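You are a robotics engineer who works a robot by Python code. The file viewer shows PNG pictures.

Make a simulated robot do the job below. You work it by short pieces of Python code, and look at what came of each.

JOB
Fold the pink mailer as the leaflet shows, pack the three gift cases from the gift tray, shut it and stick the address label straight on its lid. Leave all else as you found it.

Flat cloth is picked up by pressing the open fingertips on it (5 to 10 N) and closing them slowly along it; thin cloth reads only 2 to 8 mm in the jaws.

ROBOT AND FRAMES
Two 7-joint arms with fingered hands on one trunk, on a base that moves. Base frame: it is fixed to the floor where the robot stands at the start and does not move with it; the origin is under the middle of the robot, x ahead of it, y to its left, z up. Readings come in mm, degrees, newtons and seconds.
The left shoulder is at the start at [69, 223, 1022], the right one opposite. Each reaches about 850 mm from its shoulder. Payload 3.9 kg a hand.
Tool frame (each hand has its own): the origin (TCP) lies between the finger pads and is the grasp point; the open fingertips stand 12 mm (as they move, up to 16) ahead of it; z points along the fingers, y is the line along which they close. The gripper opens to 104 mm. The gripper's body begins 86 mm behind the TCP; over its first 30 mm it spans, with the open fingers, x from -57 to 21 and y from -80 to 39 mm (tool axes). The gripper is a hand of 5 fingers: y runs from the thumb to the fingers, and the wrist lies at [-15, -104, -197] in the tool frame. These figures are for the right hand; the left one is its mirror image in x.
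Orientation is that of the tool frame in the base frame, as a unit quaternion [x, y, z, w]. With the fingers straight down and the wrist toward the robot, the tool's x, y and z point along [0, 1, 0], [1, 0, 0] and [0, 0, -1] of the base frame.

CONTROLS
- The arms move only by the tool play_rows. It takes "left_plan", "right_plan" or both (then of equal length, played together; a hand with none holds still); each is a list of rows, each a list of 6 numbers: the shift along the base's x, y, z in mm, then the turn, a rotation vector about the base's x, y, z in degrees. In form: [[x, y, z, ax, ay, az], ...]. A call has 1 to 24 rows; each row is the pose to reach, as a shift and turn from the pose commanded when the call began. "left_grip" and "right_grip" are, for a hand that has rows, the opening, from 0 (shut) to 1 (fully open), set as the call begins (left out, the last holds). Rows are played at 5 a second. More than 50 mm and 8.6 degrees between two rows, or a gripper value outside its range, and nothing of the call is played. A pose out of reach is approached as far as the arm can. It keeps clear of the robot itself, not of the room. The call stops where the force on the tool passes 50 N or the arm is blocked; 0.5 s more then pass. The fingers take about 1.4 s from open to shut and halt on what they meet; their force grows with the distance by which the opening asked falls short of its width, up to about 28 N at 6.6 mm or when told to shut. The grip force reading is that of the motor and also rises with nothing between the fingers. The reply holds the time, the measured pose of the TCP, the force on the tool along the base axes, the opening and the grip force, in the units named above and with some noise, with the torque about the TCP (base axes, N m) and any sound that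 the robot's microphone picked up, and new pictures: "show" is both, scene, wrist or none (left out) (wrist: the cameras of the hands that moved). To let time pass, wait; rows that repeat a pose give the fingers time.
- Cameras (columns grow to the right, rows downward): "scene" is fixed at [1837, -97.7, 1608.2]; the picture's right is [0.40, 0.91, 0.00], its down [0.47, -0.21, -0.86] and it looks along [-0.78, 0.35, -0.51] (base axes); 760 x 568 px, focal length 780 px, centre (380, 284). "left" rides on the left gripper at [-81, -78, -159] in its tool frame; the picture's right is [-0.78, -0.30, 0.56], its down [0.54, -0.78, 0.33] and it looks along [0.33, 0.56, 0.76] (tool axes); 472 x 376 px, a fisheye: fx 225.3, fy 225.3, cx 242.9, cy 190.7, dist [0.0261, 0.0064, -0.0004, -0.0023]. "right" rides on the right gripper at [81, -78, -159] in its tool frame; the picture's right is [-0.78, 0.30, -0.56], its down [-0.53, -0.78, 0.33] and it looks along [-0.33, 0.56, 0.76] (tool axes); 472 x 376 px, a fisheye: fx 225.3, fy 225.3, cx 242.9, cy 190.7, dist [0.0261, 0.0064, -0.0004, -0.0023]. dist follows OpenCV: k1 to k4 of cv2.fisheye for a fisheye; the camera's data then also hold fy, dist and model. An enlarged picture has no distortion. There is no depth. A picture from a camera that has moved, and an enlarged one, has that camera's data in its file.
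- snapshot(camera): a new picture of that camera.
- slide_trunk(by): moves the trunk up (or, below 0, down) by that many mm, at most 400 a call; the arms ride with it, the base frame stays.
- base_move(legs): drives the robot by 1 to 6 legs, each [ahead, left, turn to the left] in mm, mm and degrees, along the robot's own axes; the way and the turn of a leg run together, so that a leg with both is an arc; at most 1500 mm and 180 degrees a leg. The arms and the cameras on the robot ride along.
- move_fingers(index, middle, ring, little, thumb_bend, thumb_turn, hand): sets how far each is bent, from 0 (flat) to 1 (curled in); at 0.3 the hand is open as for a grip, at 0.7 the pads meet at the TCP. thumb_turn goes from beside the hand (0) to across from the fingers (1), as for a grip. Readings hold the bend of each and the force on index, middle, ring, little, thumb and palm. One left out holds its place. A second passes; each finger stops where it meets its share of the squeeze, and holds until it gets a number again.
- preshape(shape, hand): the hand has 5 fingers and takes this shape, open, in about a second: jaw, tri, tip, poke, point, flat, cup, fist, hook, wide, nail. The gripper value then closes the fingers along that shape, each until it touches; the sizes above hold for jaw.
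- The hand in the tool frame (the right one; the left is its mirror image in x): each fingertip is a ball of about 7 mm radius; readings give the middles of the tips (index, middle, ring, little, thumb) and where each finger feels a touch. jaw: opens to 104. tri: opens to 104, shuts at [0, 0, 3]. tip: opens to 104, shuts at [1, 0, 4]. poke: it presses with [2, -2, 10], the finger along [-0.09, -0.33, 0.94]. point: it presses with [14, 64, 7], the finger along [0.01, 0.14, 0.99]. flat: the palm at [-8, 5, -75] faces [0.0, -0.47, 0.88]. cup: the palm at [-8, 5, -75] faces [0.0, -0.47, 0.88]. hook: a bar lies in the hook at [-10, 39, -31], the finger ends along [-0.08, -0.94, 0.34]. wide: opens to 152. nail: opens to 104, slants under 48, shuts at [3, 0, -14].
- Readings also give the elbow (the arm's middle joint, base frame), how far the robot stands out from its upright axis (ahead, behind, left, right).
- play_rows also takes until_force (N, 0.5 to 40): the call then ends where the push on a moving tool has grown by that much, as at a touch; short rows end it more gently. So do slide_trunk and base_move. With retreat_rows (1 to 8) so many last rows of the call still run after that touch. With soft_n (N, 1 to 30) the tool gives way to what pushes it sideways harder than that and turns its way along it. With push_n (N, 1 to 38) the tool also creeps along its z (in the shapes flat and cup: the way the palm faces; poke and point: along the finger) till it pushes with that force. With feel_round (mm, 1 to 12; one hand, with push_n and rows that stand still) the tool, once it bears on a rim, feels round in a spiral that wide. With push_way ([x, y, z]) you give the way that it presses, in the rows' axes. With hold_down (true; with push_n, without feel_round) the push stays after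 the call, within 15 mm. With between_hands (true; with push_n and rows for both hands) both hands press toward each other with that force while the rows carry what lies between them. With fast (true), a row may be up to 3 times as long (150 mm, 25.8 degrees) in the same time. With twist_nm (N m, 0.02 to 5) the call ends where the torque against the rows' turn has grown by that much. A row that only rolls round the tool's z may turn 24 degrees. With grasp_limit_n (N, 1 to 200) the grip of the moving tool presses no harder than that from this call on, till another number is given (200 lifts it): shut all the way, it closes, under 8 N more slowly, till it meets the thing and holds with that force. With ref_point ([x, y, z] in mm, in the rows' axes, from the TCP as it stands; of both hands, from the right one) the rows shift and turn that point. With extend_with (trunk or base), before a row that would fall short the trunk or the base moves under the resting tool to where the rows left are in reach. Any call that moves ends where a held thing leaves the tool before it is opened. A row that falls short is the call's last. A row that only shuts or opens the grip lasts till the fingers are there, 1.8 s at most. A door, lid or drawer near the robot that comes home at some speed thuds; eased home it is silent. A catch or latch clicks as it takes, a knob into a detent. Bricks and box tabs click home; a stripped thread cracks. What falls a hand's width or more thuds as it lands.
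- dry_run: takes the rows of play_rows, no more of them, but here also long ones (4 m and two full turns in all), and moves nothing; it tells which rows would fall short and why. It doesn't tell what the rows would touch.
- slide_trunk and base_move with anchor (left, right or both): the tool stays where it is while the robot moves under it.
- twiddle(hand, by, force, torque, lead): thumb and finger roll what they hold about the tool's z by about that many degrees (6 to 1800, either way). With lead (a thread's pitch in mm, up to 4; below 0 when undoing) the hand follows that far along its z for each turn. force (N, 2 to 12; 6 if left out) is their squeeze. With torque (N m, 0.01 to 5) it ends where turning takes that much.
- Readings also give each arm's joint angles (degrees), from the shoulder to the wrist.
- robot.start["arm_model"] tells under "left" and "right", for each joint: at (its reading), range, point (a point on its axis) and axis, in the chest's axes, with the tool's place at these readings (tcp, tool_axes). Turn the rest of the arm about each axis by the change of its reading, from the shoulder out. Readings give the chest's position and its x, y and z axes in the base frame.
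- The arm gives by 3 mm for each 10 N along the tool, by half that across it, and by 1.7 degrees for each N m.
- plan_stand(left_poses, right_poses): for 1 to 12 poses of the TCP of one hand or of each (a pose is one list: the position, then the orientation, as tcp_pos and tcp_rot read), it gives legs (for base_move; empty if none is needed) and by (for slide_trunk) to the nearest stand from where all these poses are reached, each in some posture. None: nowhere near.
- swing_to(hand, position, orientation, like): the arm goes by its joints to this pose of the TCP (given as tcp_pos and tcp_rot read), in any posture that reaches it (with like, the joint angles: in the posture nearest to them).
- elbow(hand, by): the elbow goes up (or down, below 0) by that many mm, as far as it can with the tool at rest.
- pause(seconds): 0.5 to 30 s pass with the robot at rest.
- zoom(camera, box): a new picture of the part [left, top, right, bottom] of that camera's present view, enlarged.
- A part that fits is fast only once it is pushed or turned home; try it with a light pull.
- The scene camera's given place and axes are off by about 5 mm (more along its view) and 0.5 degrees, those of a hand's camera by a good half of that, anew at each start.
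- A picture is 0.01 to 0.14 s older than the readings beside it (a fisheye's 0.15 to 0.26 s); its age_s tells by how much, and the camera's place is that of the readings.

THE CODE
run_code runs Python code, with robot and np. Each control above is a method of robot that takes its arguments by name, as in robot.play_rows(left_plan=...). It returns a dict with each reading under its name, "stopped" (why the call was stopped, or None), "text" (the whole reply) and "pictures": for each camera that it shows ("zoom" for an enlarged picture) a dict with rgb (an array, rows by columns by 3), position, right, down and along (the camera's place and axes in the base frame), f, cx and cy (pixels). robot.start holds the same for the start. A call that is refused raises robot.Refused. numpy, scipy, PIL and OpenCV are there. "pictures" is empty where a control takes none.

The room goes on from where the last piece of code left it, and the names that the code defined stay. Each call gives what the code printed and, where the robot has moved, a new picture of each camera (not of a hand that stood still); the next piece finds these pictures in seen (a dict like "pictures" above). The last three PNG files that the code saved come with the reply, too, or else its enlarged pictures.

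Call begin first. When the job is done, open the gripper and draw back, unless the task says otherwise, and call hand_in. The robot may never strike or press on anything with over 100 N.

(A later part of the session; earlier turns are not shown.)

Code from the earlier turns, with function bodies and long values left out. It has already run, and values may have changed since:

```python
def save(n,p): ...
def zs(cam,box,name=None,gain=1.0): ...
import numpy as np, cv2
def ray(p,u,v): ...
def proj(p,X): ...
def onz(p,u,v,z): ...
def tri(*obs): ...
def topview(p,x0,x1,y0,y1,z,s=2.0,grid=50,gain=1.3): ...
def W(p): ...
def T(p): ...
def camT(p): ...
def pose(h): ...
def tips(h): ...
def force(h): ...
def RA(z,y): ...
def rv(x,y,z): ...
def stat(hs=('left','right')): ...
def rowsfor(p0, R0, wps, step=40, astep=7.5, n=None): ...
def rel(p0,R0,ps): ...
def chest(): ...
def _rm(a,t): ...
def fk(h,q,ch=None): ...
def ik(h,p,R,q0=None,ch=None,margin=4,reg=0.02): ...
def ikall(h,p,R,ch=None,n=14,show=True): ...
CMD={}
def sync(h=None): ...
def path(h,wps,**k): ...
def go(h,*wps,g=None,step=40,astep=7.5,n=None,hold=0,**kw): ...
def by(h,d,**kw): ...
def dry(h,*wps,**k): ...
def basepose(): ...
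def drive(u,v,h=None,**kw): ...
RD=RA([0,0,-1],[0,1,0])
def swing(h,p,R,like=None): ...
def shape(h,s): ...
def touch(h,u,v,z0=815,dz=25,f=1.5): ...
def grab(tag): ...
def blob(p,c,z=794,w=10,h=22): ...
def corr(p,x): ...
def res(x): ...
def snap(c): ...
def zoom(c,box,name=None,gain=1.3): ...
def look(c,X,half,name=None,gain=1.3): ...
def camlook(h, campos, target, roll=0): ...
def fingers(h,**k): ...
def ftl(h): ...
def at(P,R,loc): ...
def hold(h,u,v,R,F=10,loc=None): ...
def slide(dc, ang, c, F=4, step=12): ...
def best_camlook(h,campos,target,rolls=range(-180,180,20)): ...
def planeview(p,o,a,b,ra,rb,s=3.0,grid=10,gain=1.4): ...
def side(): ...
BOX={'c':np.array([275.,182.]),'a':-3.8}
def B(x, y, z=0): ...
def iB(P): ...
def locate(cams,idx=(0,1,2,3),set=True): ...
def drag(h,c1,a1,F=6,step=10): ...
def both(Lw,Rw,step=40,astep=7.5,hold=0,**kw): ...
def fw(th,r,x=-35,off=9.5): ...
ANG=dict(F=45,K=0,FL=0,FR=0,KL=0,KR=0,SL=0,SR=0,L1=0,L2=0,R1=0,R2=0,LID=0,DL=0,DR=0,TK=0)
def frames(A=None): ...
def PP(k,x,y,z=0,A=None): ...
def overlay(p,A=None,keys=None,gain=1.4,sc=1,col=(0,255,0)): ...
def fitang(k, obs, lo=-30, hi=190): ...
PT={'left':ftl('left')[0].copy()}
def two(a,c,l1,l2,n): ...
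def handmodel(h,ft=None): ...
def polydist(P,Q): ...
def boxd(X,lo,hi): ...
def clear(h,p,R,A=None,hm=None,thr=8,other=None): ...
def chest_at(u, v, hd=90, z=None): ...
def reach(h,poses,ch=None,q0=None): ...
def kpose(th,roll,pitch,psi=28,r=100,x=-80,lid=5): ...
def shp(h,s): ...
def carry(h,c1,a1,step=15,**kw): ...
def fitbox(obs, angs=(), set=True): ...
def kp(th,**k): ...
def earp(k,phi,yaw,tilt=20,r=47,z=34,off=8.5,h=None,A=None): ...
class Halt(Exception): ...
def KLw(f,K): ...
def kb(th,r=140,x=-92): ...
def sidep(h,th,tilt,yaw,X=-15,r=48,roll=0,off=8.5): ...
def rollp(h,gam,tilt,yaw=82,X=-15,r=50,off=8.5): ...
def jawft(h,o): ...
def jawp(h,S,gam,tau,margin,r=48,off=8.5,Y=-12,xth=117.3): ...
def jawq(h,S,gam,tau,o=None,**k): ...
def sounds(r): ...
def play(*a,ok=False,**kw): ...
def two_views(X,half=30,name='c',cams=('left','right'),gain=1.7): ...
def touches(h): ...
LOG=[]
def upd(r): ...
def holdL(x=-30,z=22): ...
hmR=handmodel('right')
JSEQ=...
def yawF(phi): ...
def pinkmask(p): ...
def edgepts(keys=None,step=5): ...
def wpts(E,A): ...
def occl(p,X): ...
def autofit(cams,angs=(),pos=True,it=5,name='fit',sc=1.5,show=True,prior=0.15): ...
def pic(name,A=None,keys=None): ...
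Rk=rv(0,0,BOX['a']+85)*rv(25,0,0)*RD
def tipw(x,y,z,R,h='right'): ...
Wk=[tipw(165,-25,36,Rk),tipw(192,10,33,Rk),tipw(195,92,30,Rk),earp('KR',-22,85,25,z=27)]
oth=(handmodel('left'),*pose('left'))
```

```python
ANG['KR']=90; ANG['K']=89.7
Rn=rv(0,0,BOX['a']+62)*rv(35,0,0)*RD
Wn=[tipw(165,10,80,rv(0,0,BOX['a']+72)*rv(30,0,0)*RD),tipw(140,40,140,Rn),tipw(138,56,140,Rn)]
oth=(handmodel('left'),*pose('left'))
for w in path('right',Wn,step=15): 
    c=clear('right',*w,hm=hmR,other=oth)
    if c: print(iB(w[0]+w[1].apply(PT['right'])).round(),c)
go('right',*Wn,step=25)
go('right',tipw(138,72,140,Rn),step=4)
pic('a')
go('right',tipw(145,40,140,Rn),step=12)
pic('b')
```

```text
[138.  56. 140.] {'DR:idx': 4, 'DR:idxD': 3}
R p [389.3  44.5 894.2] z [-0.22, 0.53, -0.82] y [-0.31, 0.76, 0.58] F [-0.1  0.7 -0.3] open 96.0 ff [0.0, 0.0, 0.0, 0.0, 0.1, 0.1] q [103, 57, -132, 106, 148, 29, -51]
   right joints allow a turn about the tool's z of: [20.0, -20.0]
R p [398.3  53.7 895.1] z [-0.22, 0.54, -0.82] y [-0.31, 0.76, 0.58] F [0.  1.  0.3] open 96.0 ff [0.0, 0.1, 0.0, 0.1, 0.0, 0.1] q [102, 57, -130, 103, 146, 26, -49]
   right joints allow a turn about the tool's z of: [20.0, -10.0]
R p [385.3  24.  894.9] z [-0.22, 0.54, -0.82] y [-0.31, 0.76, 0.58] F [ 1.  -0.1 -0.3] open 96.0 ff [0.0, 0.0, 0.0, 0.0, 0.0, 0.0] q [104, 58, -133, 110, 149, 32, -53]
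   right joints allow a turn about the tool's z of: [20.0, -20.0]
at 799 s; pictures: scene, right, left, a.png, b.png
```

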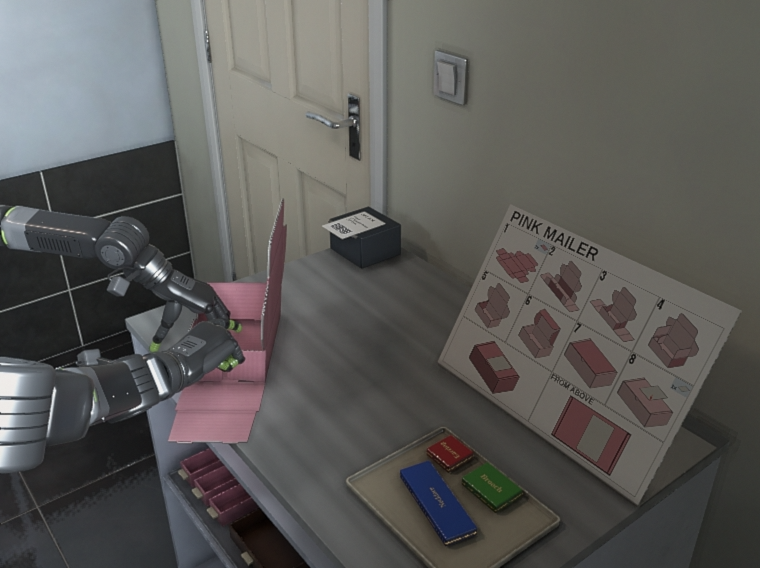

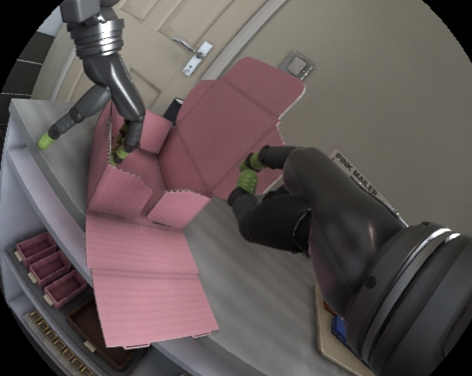

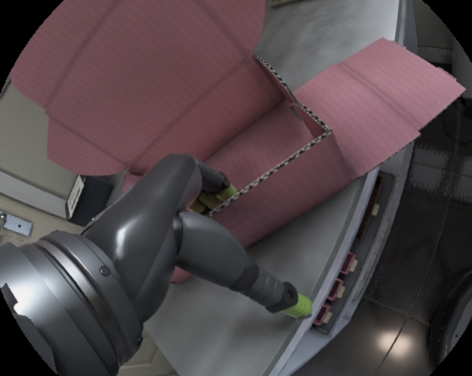

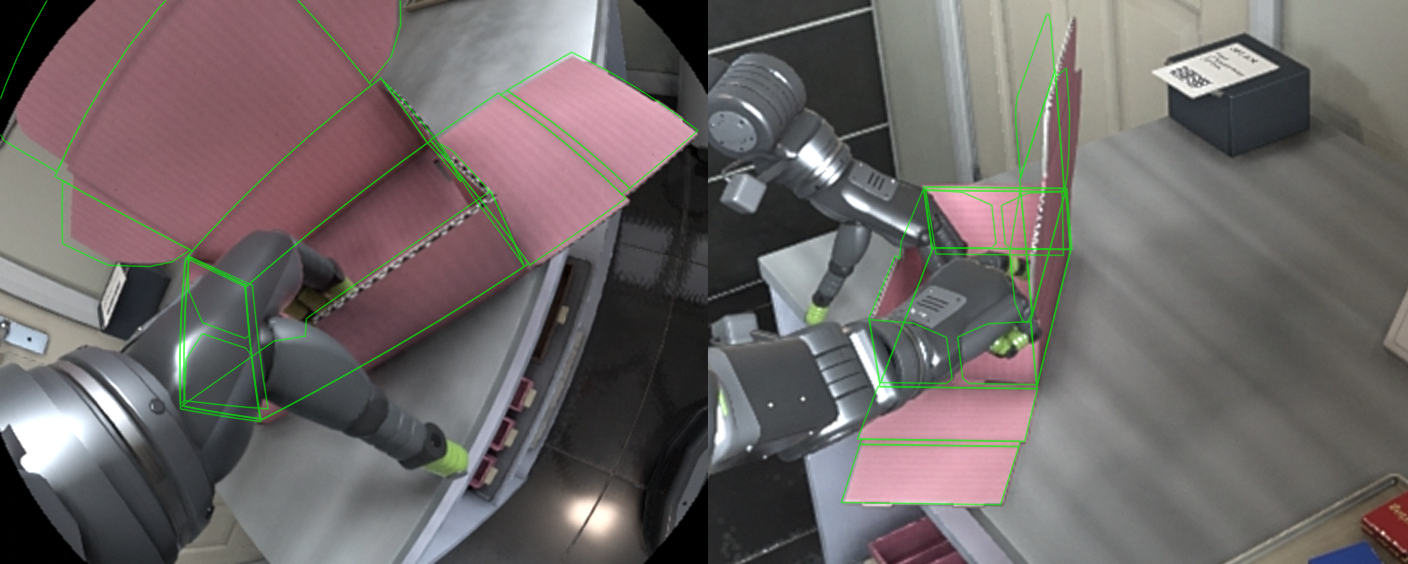

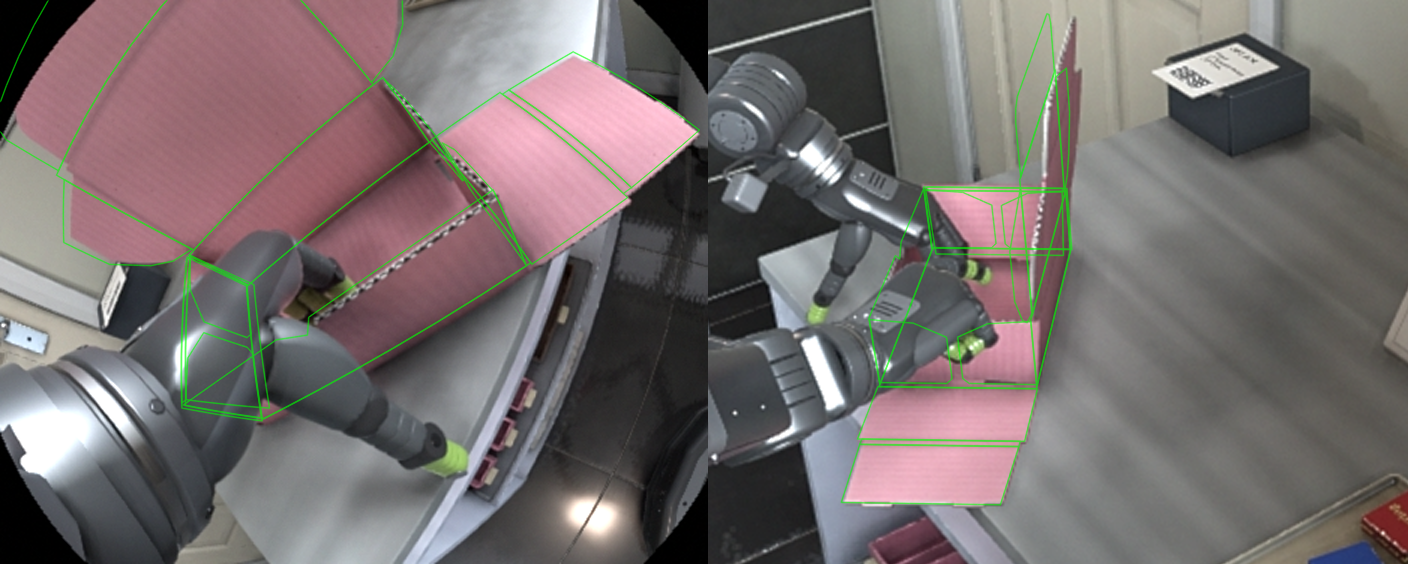

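```python
ANG['K']=85.7; ANG['DR']=-2
SS=[(-10,72,70),(0,72,70),(10,70,70),(20,66,70),(35,58,72),(50,50,74),(65,43,76),(80,38,78),(90,35,80)]
w0,_=sidep('right',-12,72,70,r=52); Rb=rv(0,0,BOX['a'])
pre=(w0[0]+Rb.apply([48,-10,0]),w0[1])
Wp=[tipw(190,10,130,rv(0,0,BOX['a']+70)*rv(40,0,0)*RD),tipw(285,-25,60,rv(0,0,BOX['a']+70)*rv(60,0,0)*RD),pre,w0]
for w in path('right',Wp,step=15): 
    c=clear('right',*w,hm=hmR,other=oth)
    if c: print(iB(w[0]+w[1].apply(PT['right'])).round(),c)
print([ (w[0]+w[1].apply(PT['right'])).round() for w in Wp])
dry('right',*Wp,*[sidep('right',th,t,y,r=52)[0] for th,t,y in SS[1::2]]);
```

```text
[array([368.,  14., 922.]), array([419., -73., 852.]), array([413., -69., 758.]), array([382., -30., 758.])]
every row is in reach
at 799 s; pictures: scene
```

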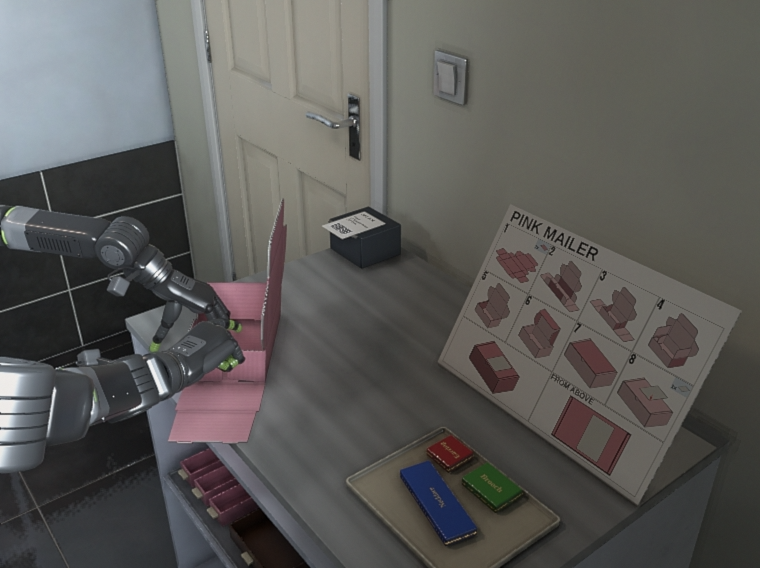

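```python
go('right',*Wp[:3],step=30)
go('right',Wp[3],step=12,until_force=4)
pic('a')
go('right',*[sidep('right',th,t,y,r=52)[0] for th,t,y in SS[1:5]],step=12)
pic('b',{'SR':35})
```

```text
R p [435.2 -73.9 695.6] z [-0.48, 0.82, -0.31] y [-0.15, 0.26, 0.95] F [ 0.5  0.1 -0.9] open 96.0 ff [0.0, 0.0, 0.0, 0.1, 0.1, 0.0] q [42, 42, -117, 55, 81, 90, 0]
   right joints allow a turn about the tool's z of: [130.0, -340.0]
R p [405.  -37.8 697.6] z [-0.48, 0.82, -0.3] y [-0.15, 0.26, 0.95] F [ 0.2 -0.4  0.6] open 96.0 ff [0.0, 0.0, 0.0, 0.0, 0.0, 0.0] q [44, 37, -115, 52, 82, 85, 0]
   right joints allow a turn about the tool's z of: [130.0, -350.0]
R p [399.3 -42.5 803.8] z [-0.46, 0.72, -0.53] y [-0.28, 0.45, 0.85] F [ 1.2 -0.7 -1.2] open 0.2 ff [0.8, 0.0, 0.0, 0.0, 0.0, 0.0] q [65, 61, -119, 95, 84, 57, -14]
   right joints allow a turn about the tool's z of: [90.0, -230.0]
at 808 s; pictures: scene, right, left, a.png, b.png
```

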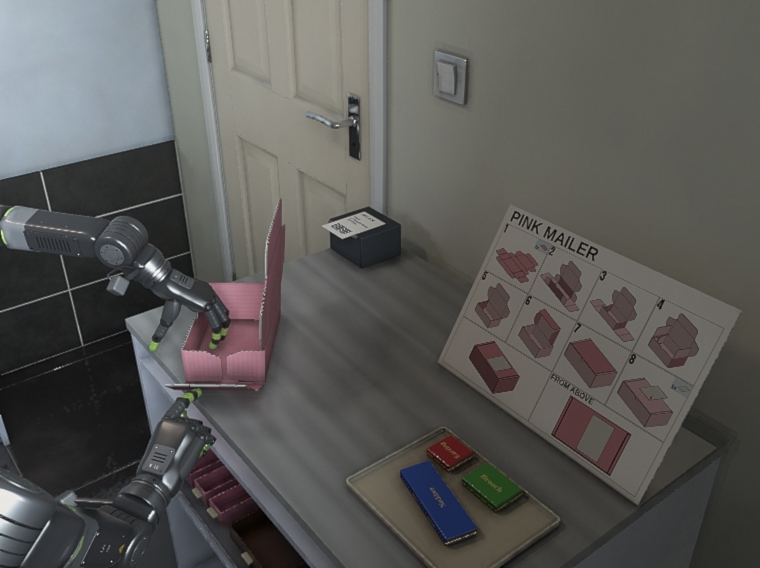

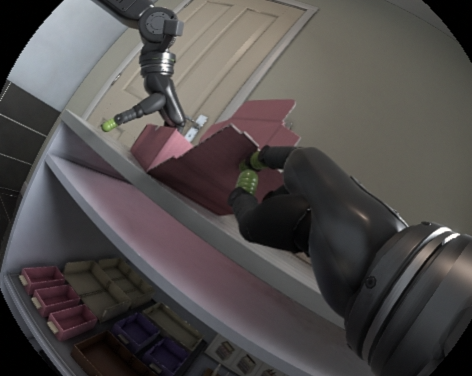

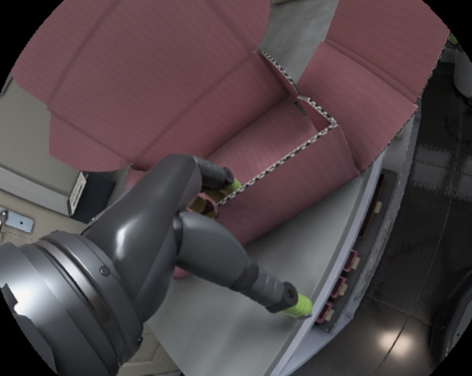

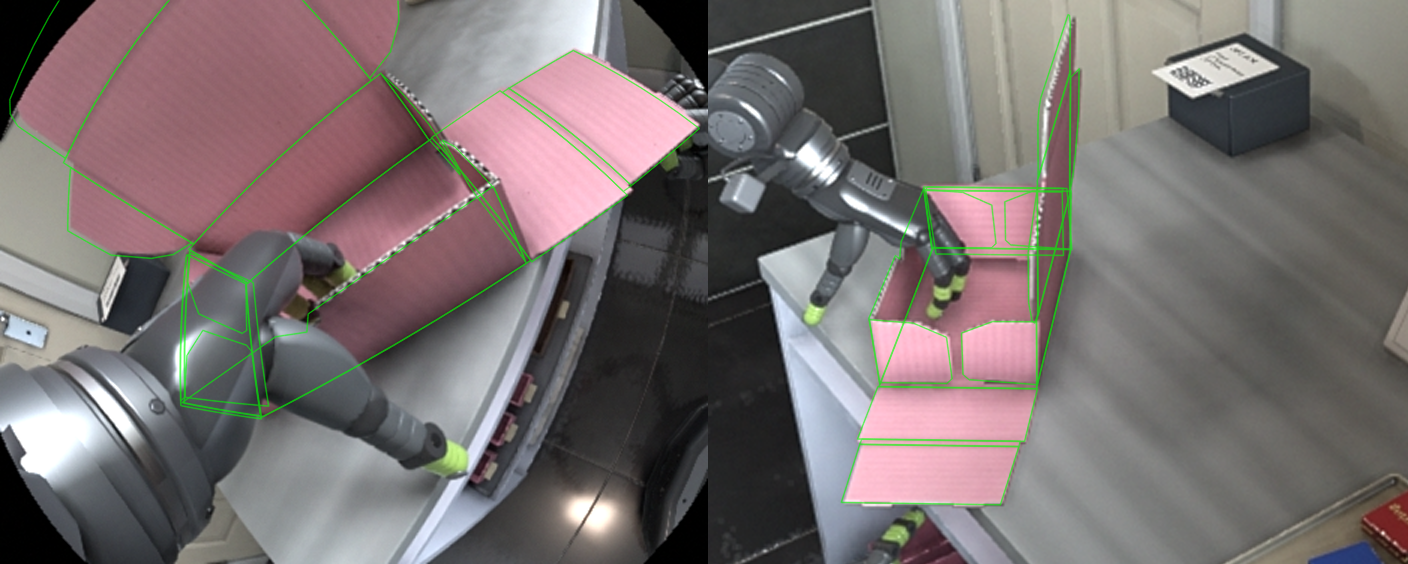

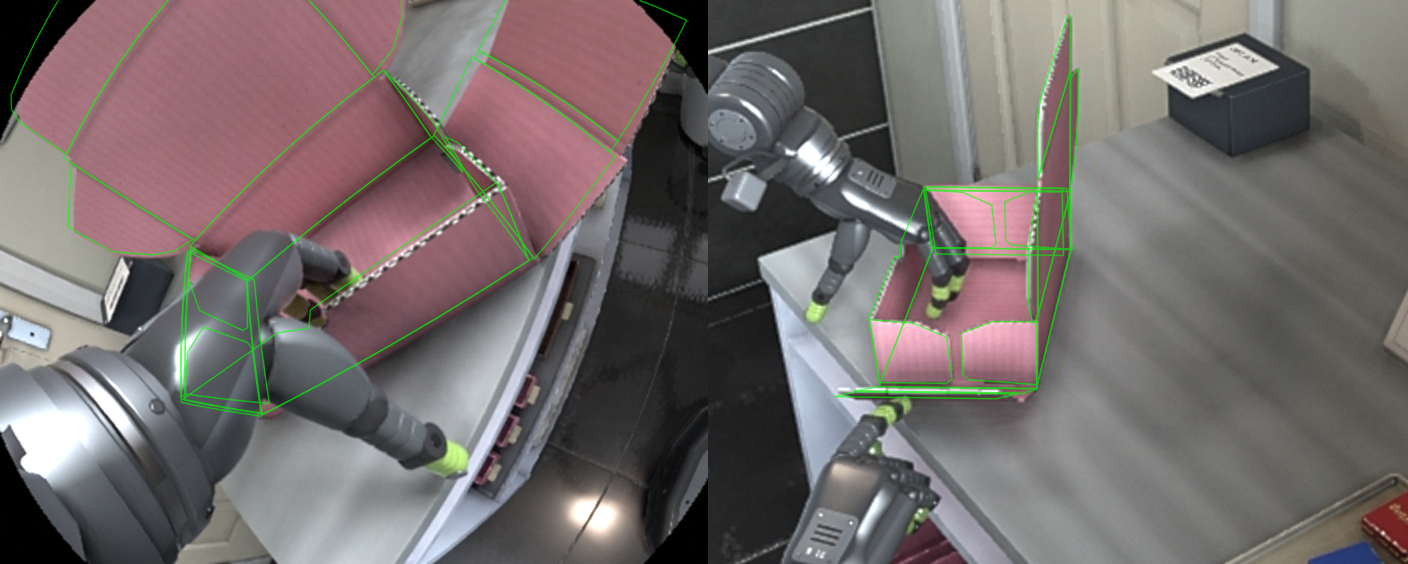

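```python
go('right',*[sidep('right',th,t,y,r=52)[0] for th,t,y in SS[5:]],step=12)
pic('a',{'SR':88,'R1':3,'R2':3})
oth=(handmodel('left'),*pose('left'))
for g,t in((20,32),(45,28),(70,22),(90,15),(100,12)):
    w,A=rollp('right',g,t); print(g,clear('right',*w,A=A,hm=hmR,other=oth), clear('left',*pose('left'),A=A))
for j in JSEQ:
    w,o,A=jawq('right',*j); print(j,clear('right',*w,A=A,hm=handmodel('right',jawft('right',o)),other=oth))
```

```text
R p [335.8  14.6 881.6] z [-0.37, 0.44, -0.82] y [-0.53, 0.62, 0.57] F [ 0.3 -1.   0.3] open 96.0 ff [0.5, 0.0, 0.0, 0.0, 0.0, 0.0] q [91, 59, -118, 104, 116, 12, -32]
   right joints allow a turn about the tool's z of: [40.0, 0.0]
20 {'R2:idxD': 0} {'B:ringD': 4, 'B:idxD': -1, 'B:midD': -1, 'table:ringD': 7, 'table:idxD': 1, 'table:thD': 8, 'table:midD': 2}
45 {'R2:idxD': 0} {'B:ringD': 4, 'B:idxD': -1, 'B:midD': -1, 'table:ringD': 7, 'table:idxD': 1, 'table:thD': 8, 'table:midD': 2}
70 {'R2:idxD': 0} {'B:ringD': 4, 'B:idxD': -1, 'B:midD': -1, 'table:ringD': 7, 'table:idxD': 1, 'table:thD': 8, 'table:midD': 2}
90 {'R2:idxD': 0} {'B:ringD': 4, 'B:idxD': -1, 'B:midD': -1, 'table:ringD': 7, 'table:idxD': 1, 'table:thD': 8, 'table:midD': 2}
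100 {'R2:idxD': 0} {'B:ringD': 4, 'B:idxD': -1, 'B:midD': -1, 'table:ringD': 7, 'table:idxD': 1, 'table:thD': 8, 'table:midD': 2}
(52, 50, 35, 72) {'R2:mid': 3, 'R2:ring': 7, 'R2:midD': 0, 'R2:ringD': 3, 'R2:idx': 4, 'R2:idxD': 0}
(70, 52, 35, 72) {'R2:ringD': 4, 'R2:idxD': 0, 'R2:midD': 0}
(80, 53, 35, 72) {'R2:ringD': 4, 'R2:idxD': 0, 'R2:midD': 0}
(89, 58, 33, 72) {'R2:ringD': 4, 'R2:idxD': 1, 'R2:midD': 0}
(90, 75, 28, 63) {'R2:ringD': 4, 'R2:idxD': 0, 'R2:midD': 0}
(90, 90, 22, 56) {'FR:thD': 7, 'SR:thD': 4, 'R2:ringD': 4, 'R2:idxD': 0, 'R2:midD': 0}
(90, 105, 16, 52) {'FR:thD': 4, 'SR:thD': 1, 'R2:ringD': 4, 'R2:idxD': 0, 'R2:midD': 0, 'hands:idx/palm': 24}
(90, 120, 10, 48) {'FR:thD': 4, 'SR:thD': 1, 'R2:ringD': 3, 'R2:idxD': 0, 'R2:midD': 0, 'hands:idx/palm': 22}
(90, 135, 5, 42) {'FR:thD': 4, 'SR:thD': 1, 'R2:ringD': 3, 'R2:idxD': 0, 'R2:midD': 0, 'hands:idx/idx': 23}
(90, 148, 0, 35) {'FR:thD': 4, 'SR:thD': 1, 'R2:ringD': 3, 'R2:idxD': 0, 'R2:midD': 0, 'hands:idx/idx': 24}
(90, 158, -2, 28) {'FR:thD': 4, 'SR:thD': 1, 'R2:ringD': 2, 'R2:idxD': 0, 'R2:midD': 0}
(90, 166, -3, 22) {'FR:thD': 4, 'SR:thD': 1, 'R2:ringD': 2, 'R2:litD': 6, 'R2:idxD': 0, 'R2:midD': 0}
(90, 173, -4, 16) {'FR:thD': 3, 'SR:thD': 0, 'R2:ringD': 1, 'R2:litD': 4, 'R2:idxD': 0, 'R2:midD': 0}
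(90, 180, -5, 10) {'FR:idxD': 4, 'FR:thD': 3, 'FR:midD': 4, 'KR:ringD': 5, 'KR:litD': 6, 'KR:midD': 6, 'SR:ringD': 8, 'SR:idxD': 7, 'SR:thD': 0, 'SR:midD': 7, 'R2:midD': 0, 'R2:litD': 3, 'R2:ringD': 1, 'R2:thD': 7, 'R2:idxD': 0}
at 812 s; pictures: scene, right, left, a.png
```

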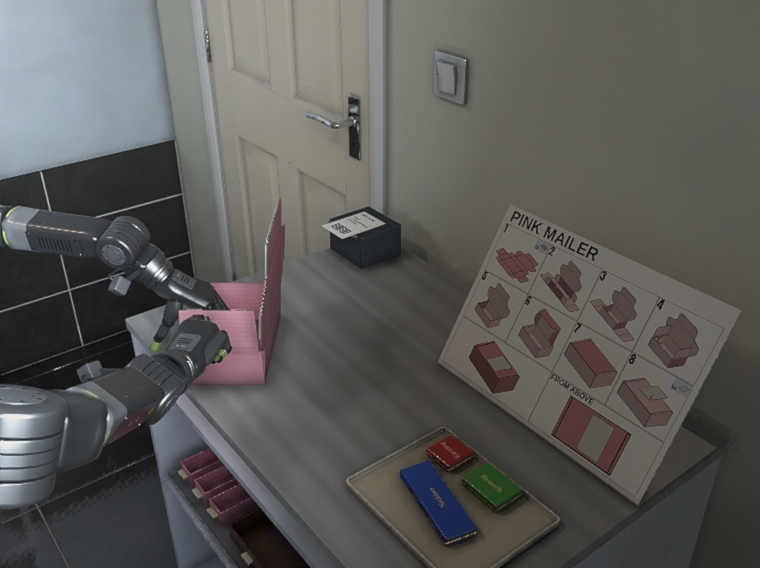

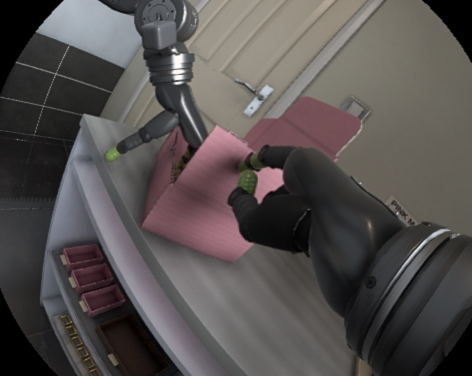

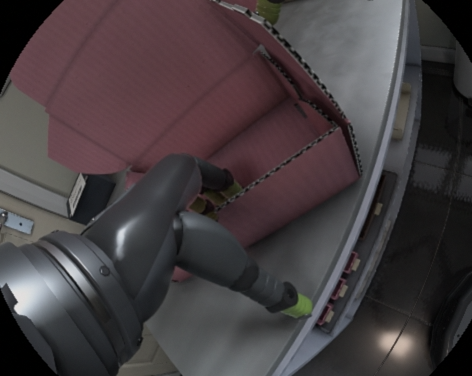

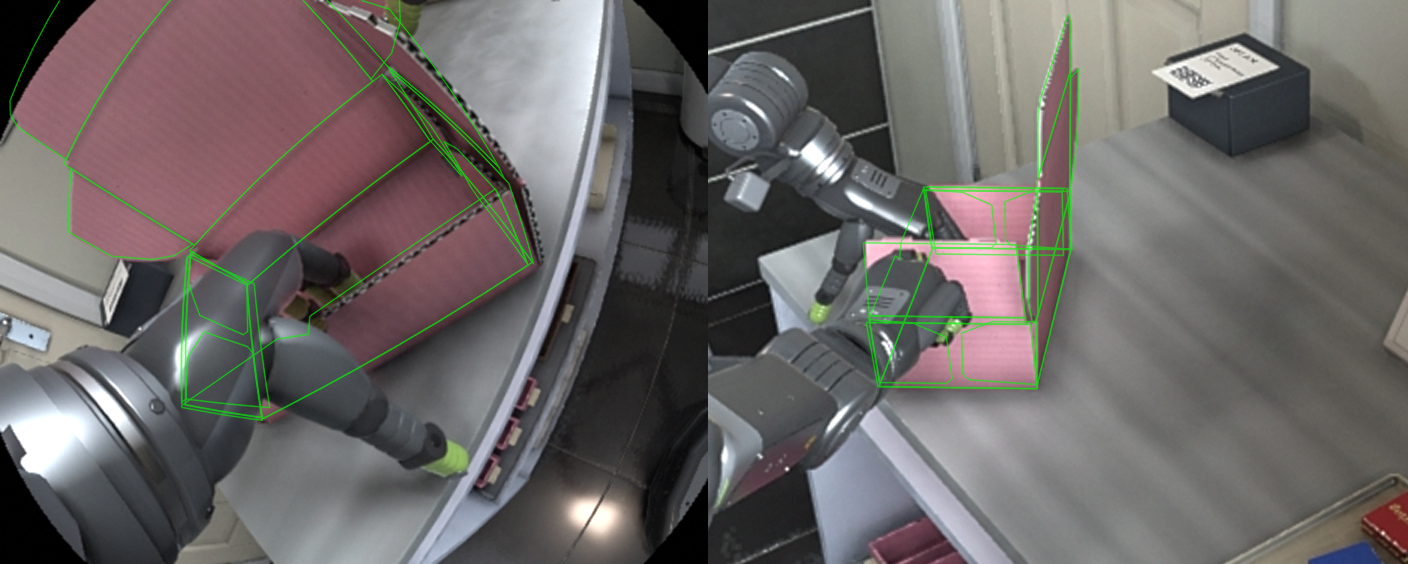

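```python
go('right',*[rollp('right',g,t)[0] for g,t in((10,34),(20,32),(32,30),(45,28),(58,25),(70,22),(80,18),(90,15))],step=10,hold=2)
pic('a',{'SR':90,'R1':45,'R2':45})
go('right',*[rollp('right',g,t,off=o)[0] for g,t,o in((70,22,10),(50,28,14),(30,32,18))],step=14)
w,_=rollp('right',30,32,off=18)
go('right',(w[0]+Rb.apply([55,0,25]),w[1]),step=20)
pic('b',{'SR':70,'R1':25,'R2':25})
```

```text
R p [295.9  49.7 856. ] z [-0.18, 0.2, -0.96] y [-0.65, 0.71, 0.27] F [ 0.  -0.4  2.1] open 0.0 ff [1.8, 0.0, 0.0, 0.0, 0.0, 0.0] q [110, 34, -141, 91, 136, 3, -27]
   right joints allow a turn about the tool's z of: [0.0, -150.0]
R p [327.   25.6 884.7] z [-0.36, 0.39, -0.85] y [-0.57, 0.62, 0.53] F [ 0.  -0.4  0.5] open 96.0 ff [0.3, 0.1, 0.0, 0.0, 0.0, 0.0] q [91, 56, -115, 100, 118, 7, -33]
   right joints allow a turn about the tool's z of: [30.0, 0.0]
R p [365.9 -10.5 910.7] z [-0.36, 0.39, -0.85] y [-0.57, 0.62, 0.53] F [-0.3  1.2  0.6] open 0.0 ff [0.1, 0.0, 0.1, 0.0, 0.0, 0.0] q [89, 68, -108, 108, 113, 0, -32]
   right joints allow a turn about the tool's z of: [0.0, 0.0]
at 818 s; pictures: scene, right, left, a.png, b.png
```

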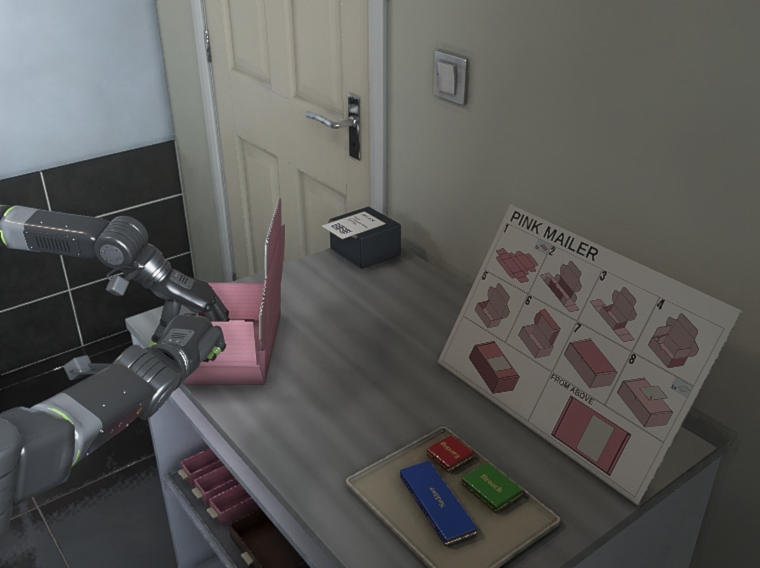

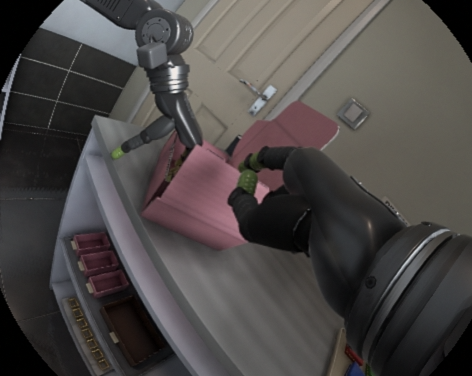

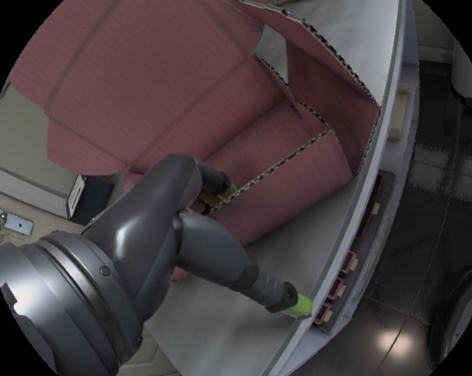

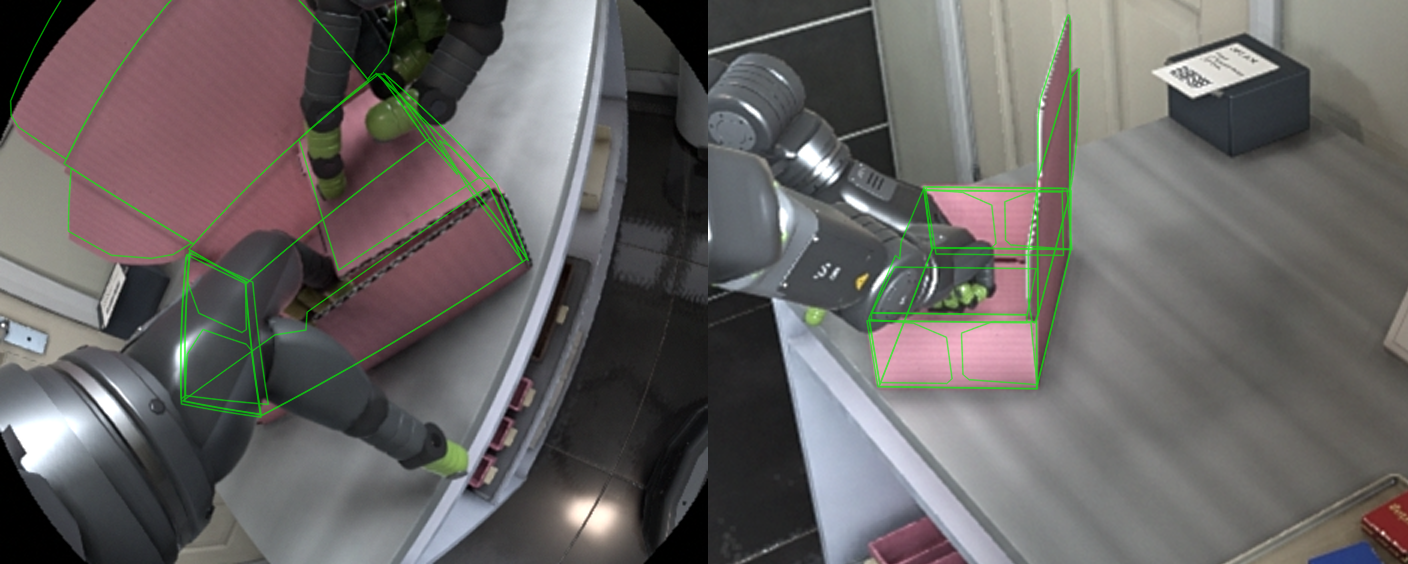

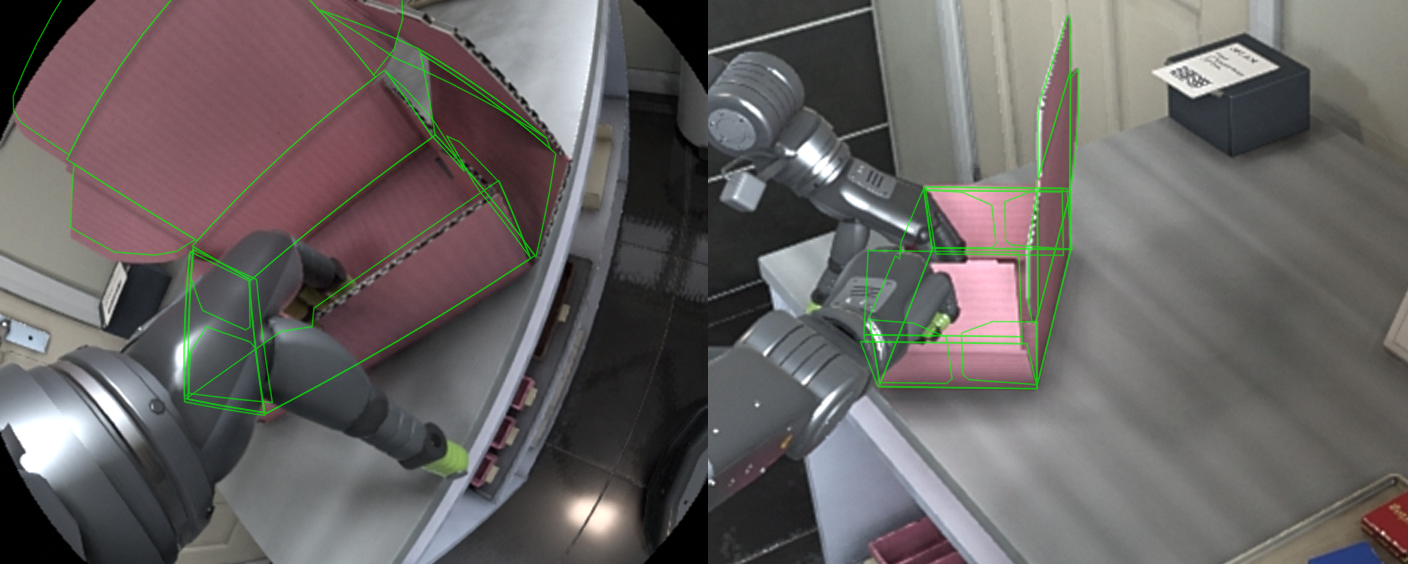

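```python
ANG.update(SR=63,R1=24,R2=24)
w,o,A=jawq('right',50,48,35,72)
pre=(w[0]+Rb.apply([35,0,30]),w[1])
hj=handmodel('right',jawft('right',104))
print(clear('right',*pre,hm=hj),clear('right',*pre,hm=hmR),clear('right',*w,hm=handmodel('right',jawft('right',72))))
go('right',pre,step=20)
shape('right','jaw'); sync('right')
go('right',pre,g=72/104,hold=3,quiet=True)
go('right',w,step=12)
print(ftl('right'))
pic('a')
dry('right',*[jawq('right',*j)[0] for j in JSEQ[1:]]);
```

```text
{} {} {}
R p [380.9 -25.4 906.9] z [-0.44, 0.37, -0.82] y [-0.63, 0.52, 0.57] F [-0.4  0.5 -0.5] open 0.0 ff [0.0, 0.0, 0.1, 0.1, 0.0, 0.0] q [49, 69, -60, 104, 133, -20, -65]
   right joints allow a turn about the tool's z of: [10.0, -160.0]
R p [353.7  -3.3 881.9] z [-0.44, 0.36, -0.82] y [-0.63, 0.52, 0.57] F [ 0.2  0.8 -0.5] open 72.3 ff [0.0, 0.1, 0.1, 0.0, 0.1, 0.0] q [50, 62, -62, 98, 129, -19, -64]
   right joints allow a turn about the tool's z of: [10.0, -160.0]
[[  6.5  42.5   4.7]
 [-10.7  43.    4.2]
 [-27.1  43.6   0.5]
 [-43.   45.  -12.2]
 [ -0.4 -44.1   2.8]]
every row is in reach
at 823 s; pictures: scene, right, a.png
```

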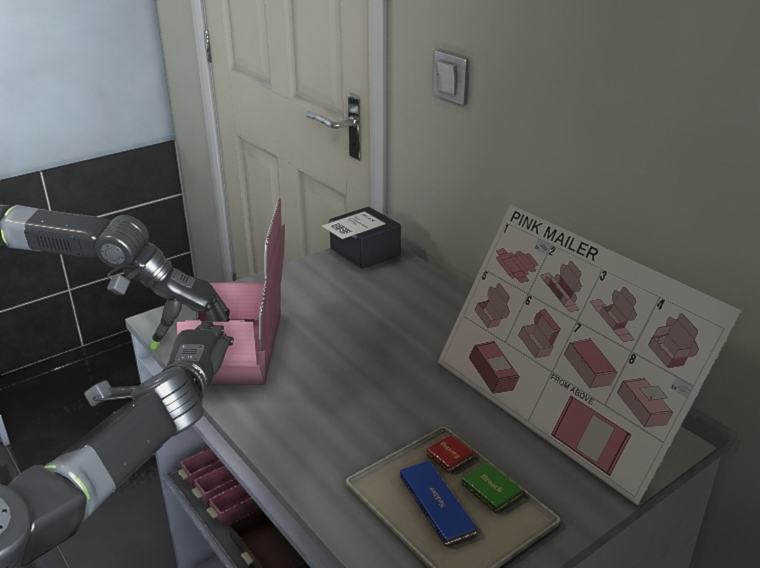

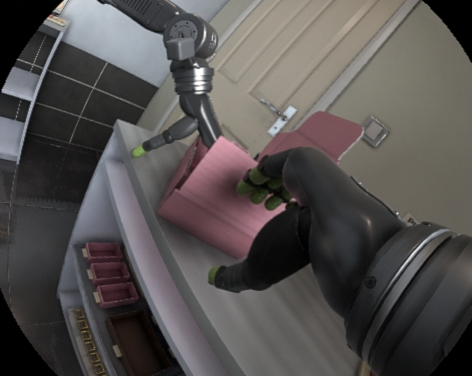

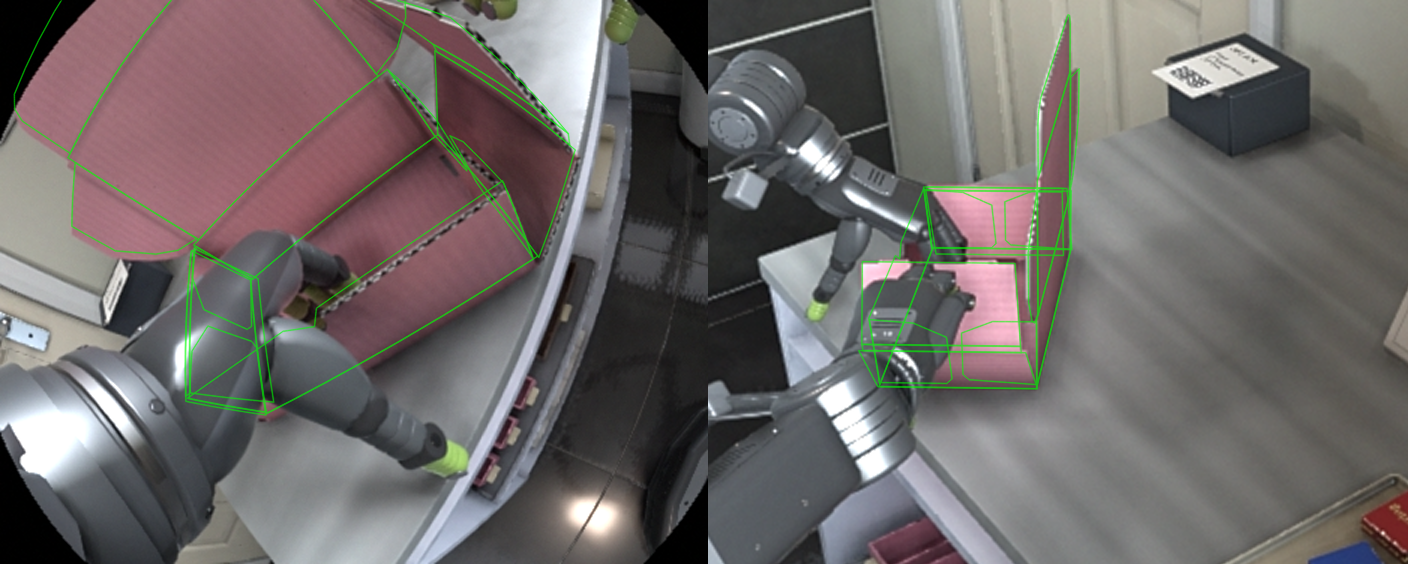

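```python
def jstep(j,**k):
    w,o,A=jawq('right',*j); r=go('right',w,g=o/104,step=10,quiet=True,**k); print(j,np.round(force('right'),1),r['right_opening'],r['right_finger forces'],np.round(r['right_joint angles']).astype(int).tolist()); return A
for j in JSEQ[1:6]: A=jstep(j,grasp_limit_n=25)
pic('a',A)
for j in JSEQ[6:10]: A=jstep(j)
pic('b',A)
```

```text
(70, 52, 35, 72) [0.4 0.2 0. ] 72.3 [0.1, 0.1, 0.0, 0.0, 0.1, 0.1] [58, 56, -69, 95, 122, -17, -55]
(80, 53, 35, 72) [ 1.2 -0.1  0.2] 72.3 [0.2, 0.0, 0.0, 0.0, 0.0, 0.0] [62, 53, -74, 93, 122, -15, -54]
(89, 58, 33, 72) [ 0.6 -0.2  1.3] 71.9 [0.0, 0.5, 0.0, 0.1, 0.1, 0.1] [66, 50, -79, 90, 118, -14, -48]
(90, 75, 28, 63) [1.6 0.2 0.9] 63.7 [0.0, 1.1, 0.0, 0.0, 0.0, 0.0] [76, 47, -91, 88, 111, -14, -36]
(90, 90, 22, 56) [ 0.8 -0.5  0.7] 49.2 [0.0, 1.8, 0.0, 0.0, 0.0, 0.0] [82, 44, -98, 85, 107, -17, -28]
(90, 105, 16, 52) [ 0.1 -0.7  2.9] 52.4 [0.1, 2.3, 0.0, 0.0, 0.1, 0.0] [88, 41, -105, 83, 106, -19, -21]
(90, 120, 10, 48) [0.3 0.3 1.5] 46.6 [0.1, 1.7, 0.0, 0.0, 0.0, 0.0] [90, 38, -108, 80, 104, -24, -18]
(90, 135, 5, 42) [-0.8 -1.9  1.9] 42.0 [0.8, 0.8, 0.2, 0.0, 2.0, 0.0] [91, 35, -109, 78, 104, -28, -16]
(90, 148, 0, 35) [ 2.6 -1.3  2.7] 33.3 [1.5, 0.6, 0.2, 0.1, 6.2, 0.0] [92, 32, -110, 75, 104, -33, -15]
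at 834 s; pictures: scene, right, left, a.png, b.png
```

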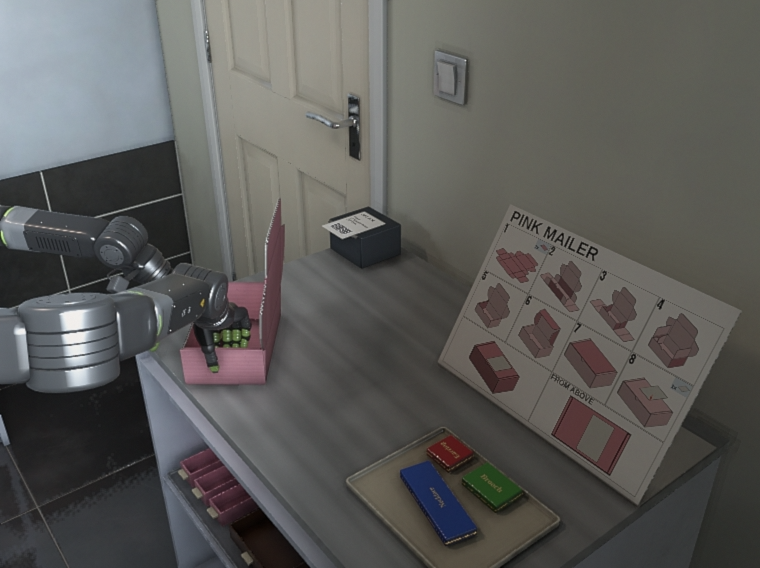

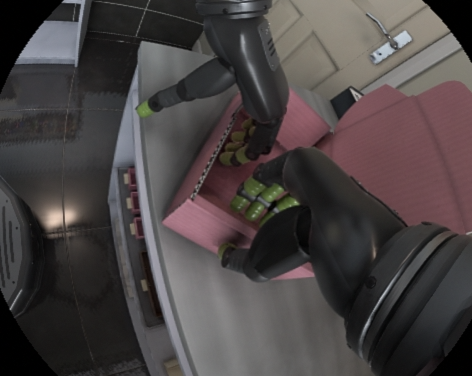

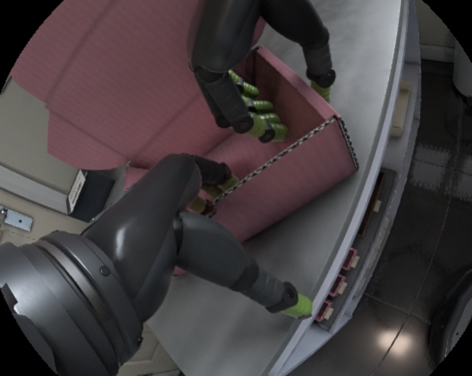

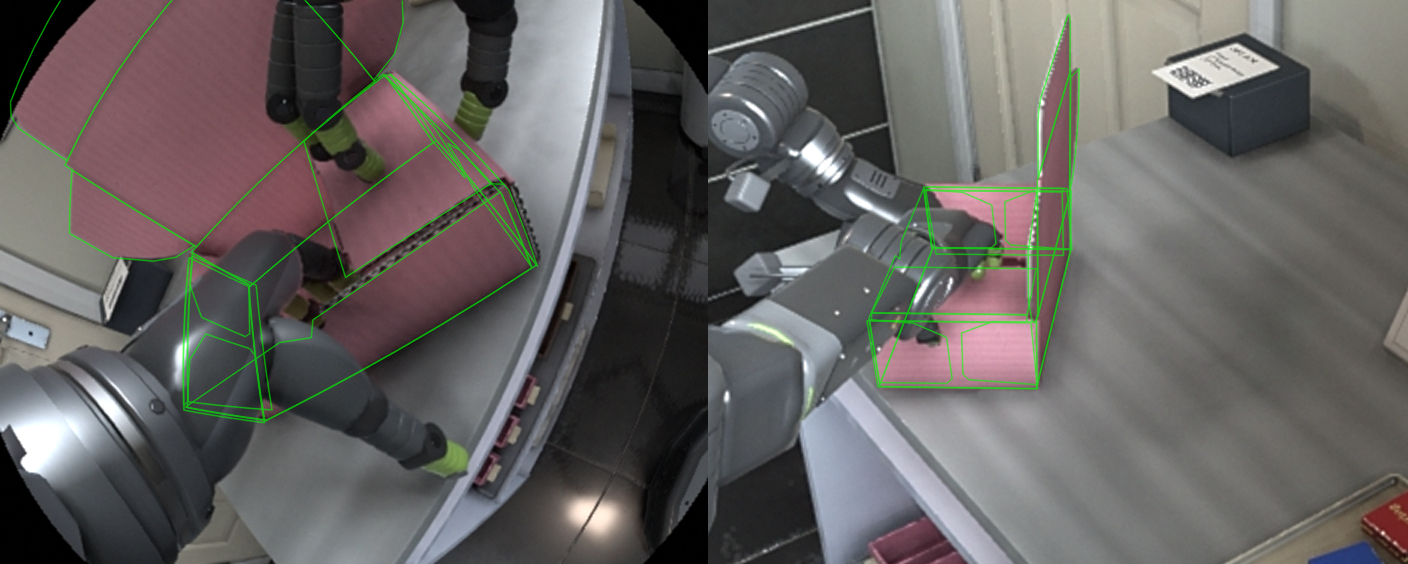

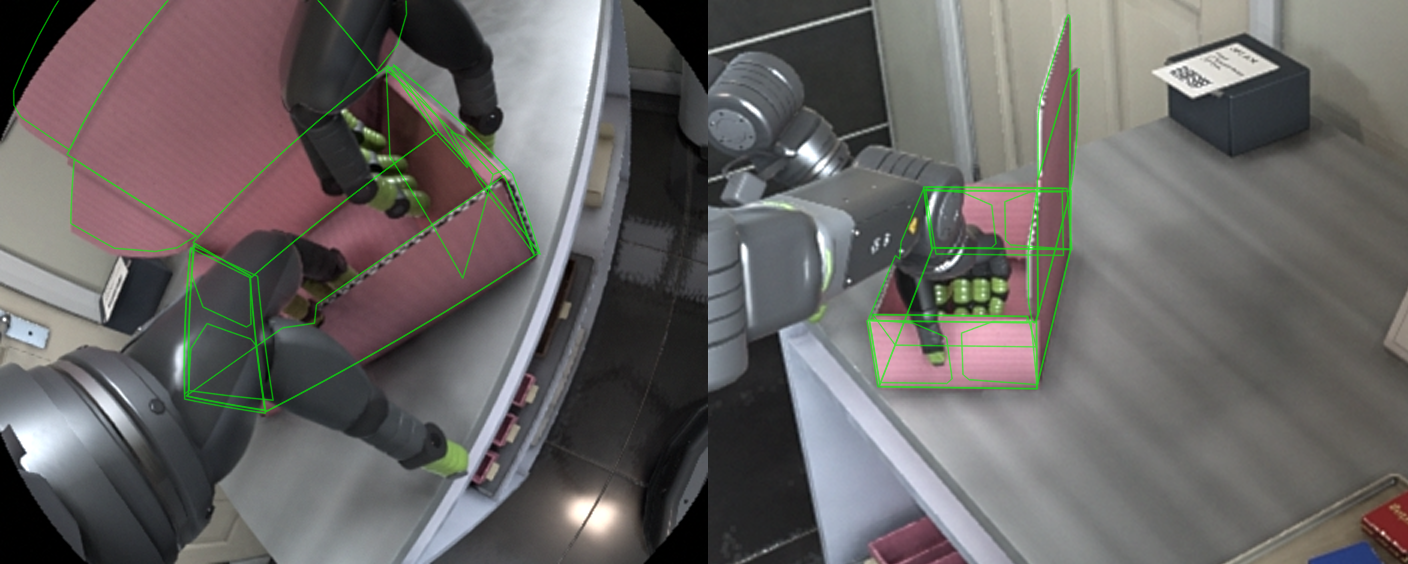

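```python
BOX['c']=BOX['c']+Rb.apply([1.3,0,0])[:2]
for j in JSEQ[10:]: A=jstep(j)
r=go('right',CMD['right'],g=0,hold=5,grasp_limit_n=20)
pic('b',A)
z=look('left',B(101,20,10),40,'z1',gain=2.2)
print(LOG[-1][-600:])
```

```text
(90, 158, -2, 28) [ 2.5 -1.2  2.9] 26.0 [1.5, 0.5, 0.1, 0.0, 3.2, 0.1] [92, 32, -111, 75, 104, -35, -14]
(90, 166, -3, 22) [-1.   0.   6.9] 22.9 [9.3, 4.6, 0.7, 0.0, 13.0, 0.1] [92, 32, -111, 75, 103, -35, -14]
(90, 173, -4, 16) [-1.4  2.3  7.9] 20.8 [13.1, 7.5, 1.8, 0.0, 19.7, 0.1] [93, 31, -112, 74, 103, -36, -14]
(90, 180, -5, 10) [-3.3  3.7  9.5] 20.4 [14.7, 10.5, 1.7, 0.0, 19.4, 0.0] [93, 31, -112, 74, 103, -36, -14]
R p [284.3  53.1 825.9] z [0.05, -0.04, -1.0] y [-0.77, 0.63, -0.07] F [-4.1  6.5  8.2] open 20.2 ff [13.5, 7.1, 2.1, 0.0, 14.4, 0.1] q [93, 31, -112, 74, 103, -36, -14]
   right joints allow a turn about the tool's z of: [10.0, -60.0]
, 2.5], [-28.1, 17.4, -1.1], [-43.4, 15.2, -12.7], [-0.1, -12.5, 2.1]]
right_touch: [[6.1, 13.1, 5.6], [-13.1, 14.4, 6.3], [-27.6, 11.9, 1.2], -, [0.2, -8.1, 1.2]]
right_joint angles: [92.8, 31.1, -111.5, 74.1, 103.4, -36.4, -13.6]
right_elbow: [1071.7, -118.8, 1138.5]
right joints allow a turn about the tool's z of: [10.0, -60.0]
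trunk travel left (down, up): [-263.0, 128.0]
robot x, y, heading: [781.4, -517.2, 103.4]
stands out: [673.0, 388.0, 366.0, 453.0]
chest position: [785.2, -531.0, 1149.3]
chest axes: [[-0.2382, 0.9695, -0.0584], [-0.9711, -0.2386, -0.0007], [-0.0146, 0.0566, 0.9983]]
at 839 s; pictures: scene, right, left, b.png, z1.png
```

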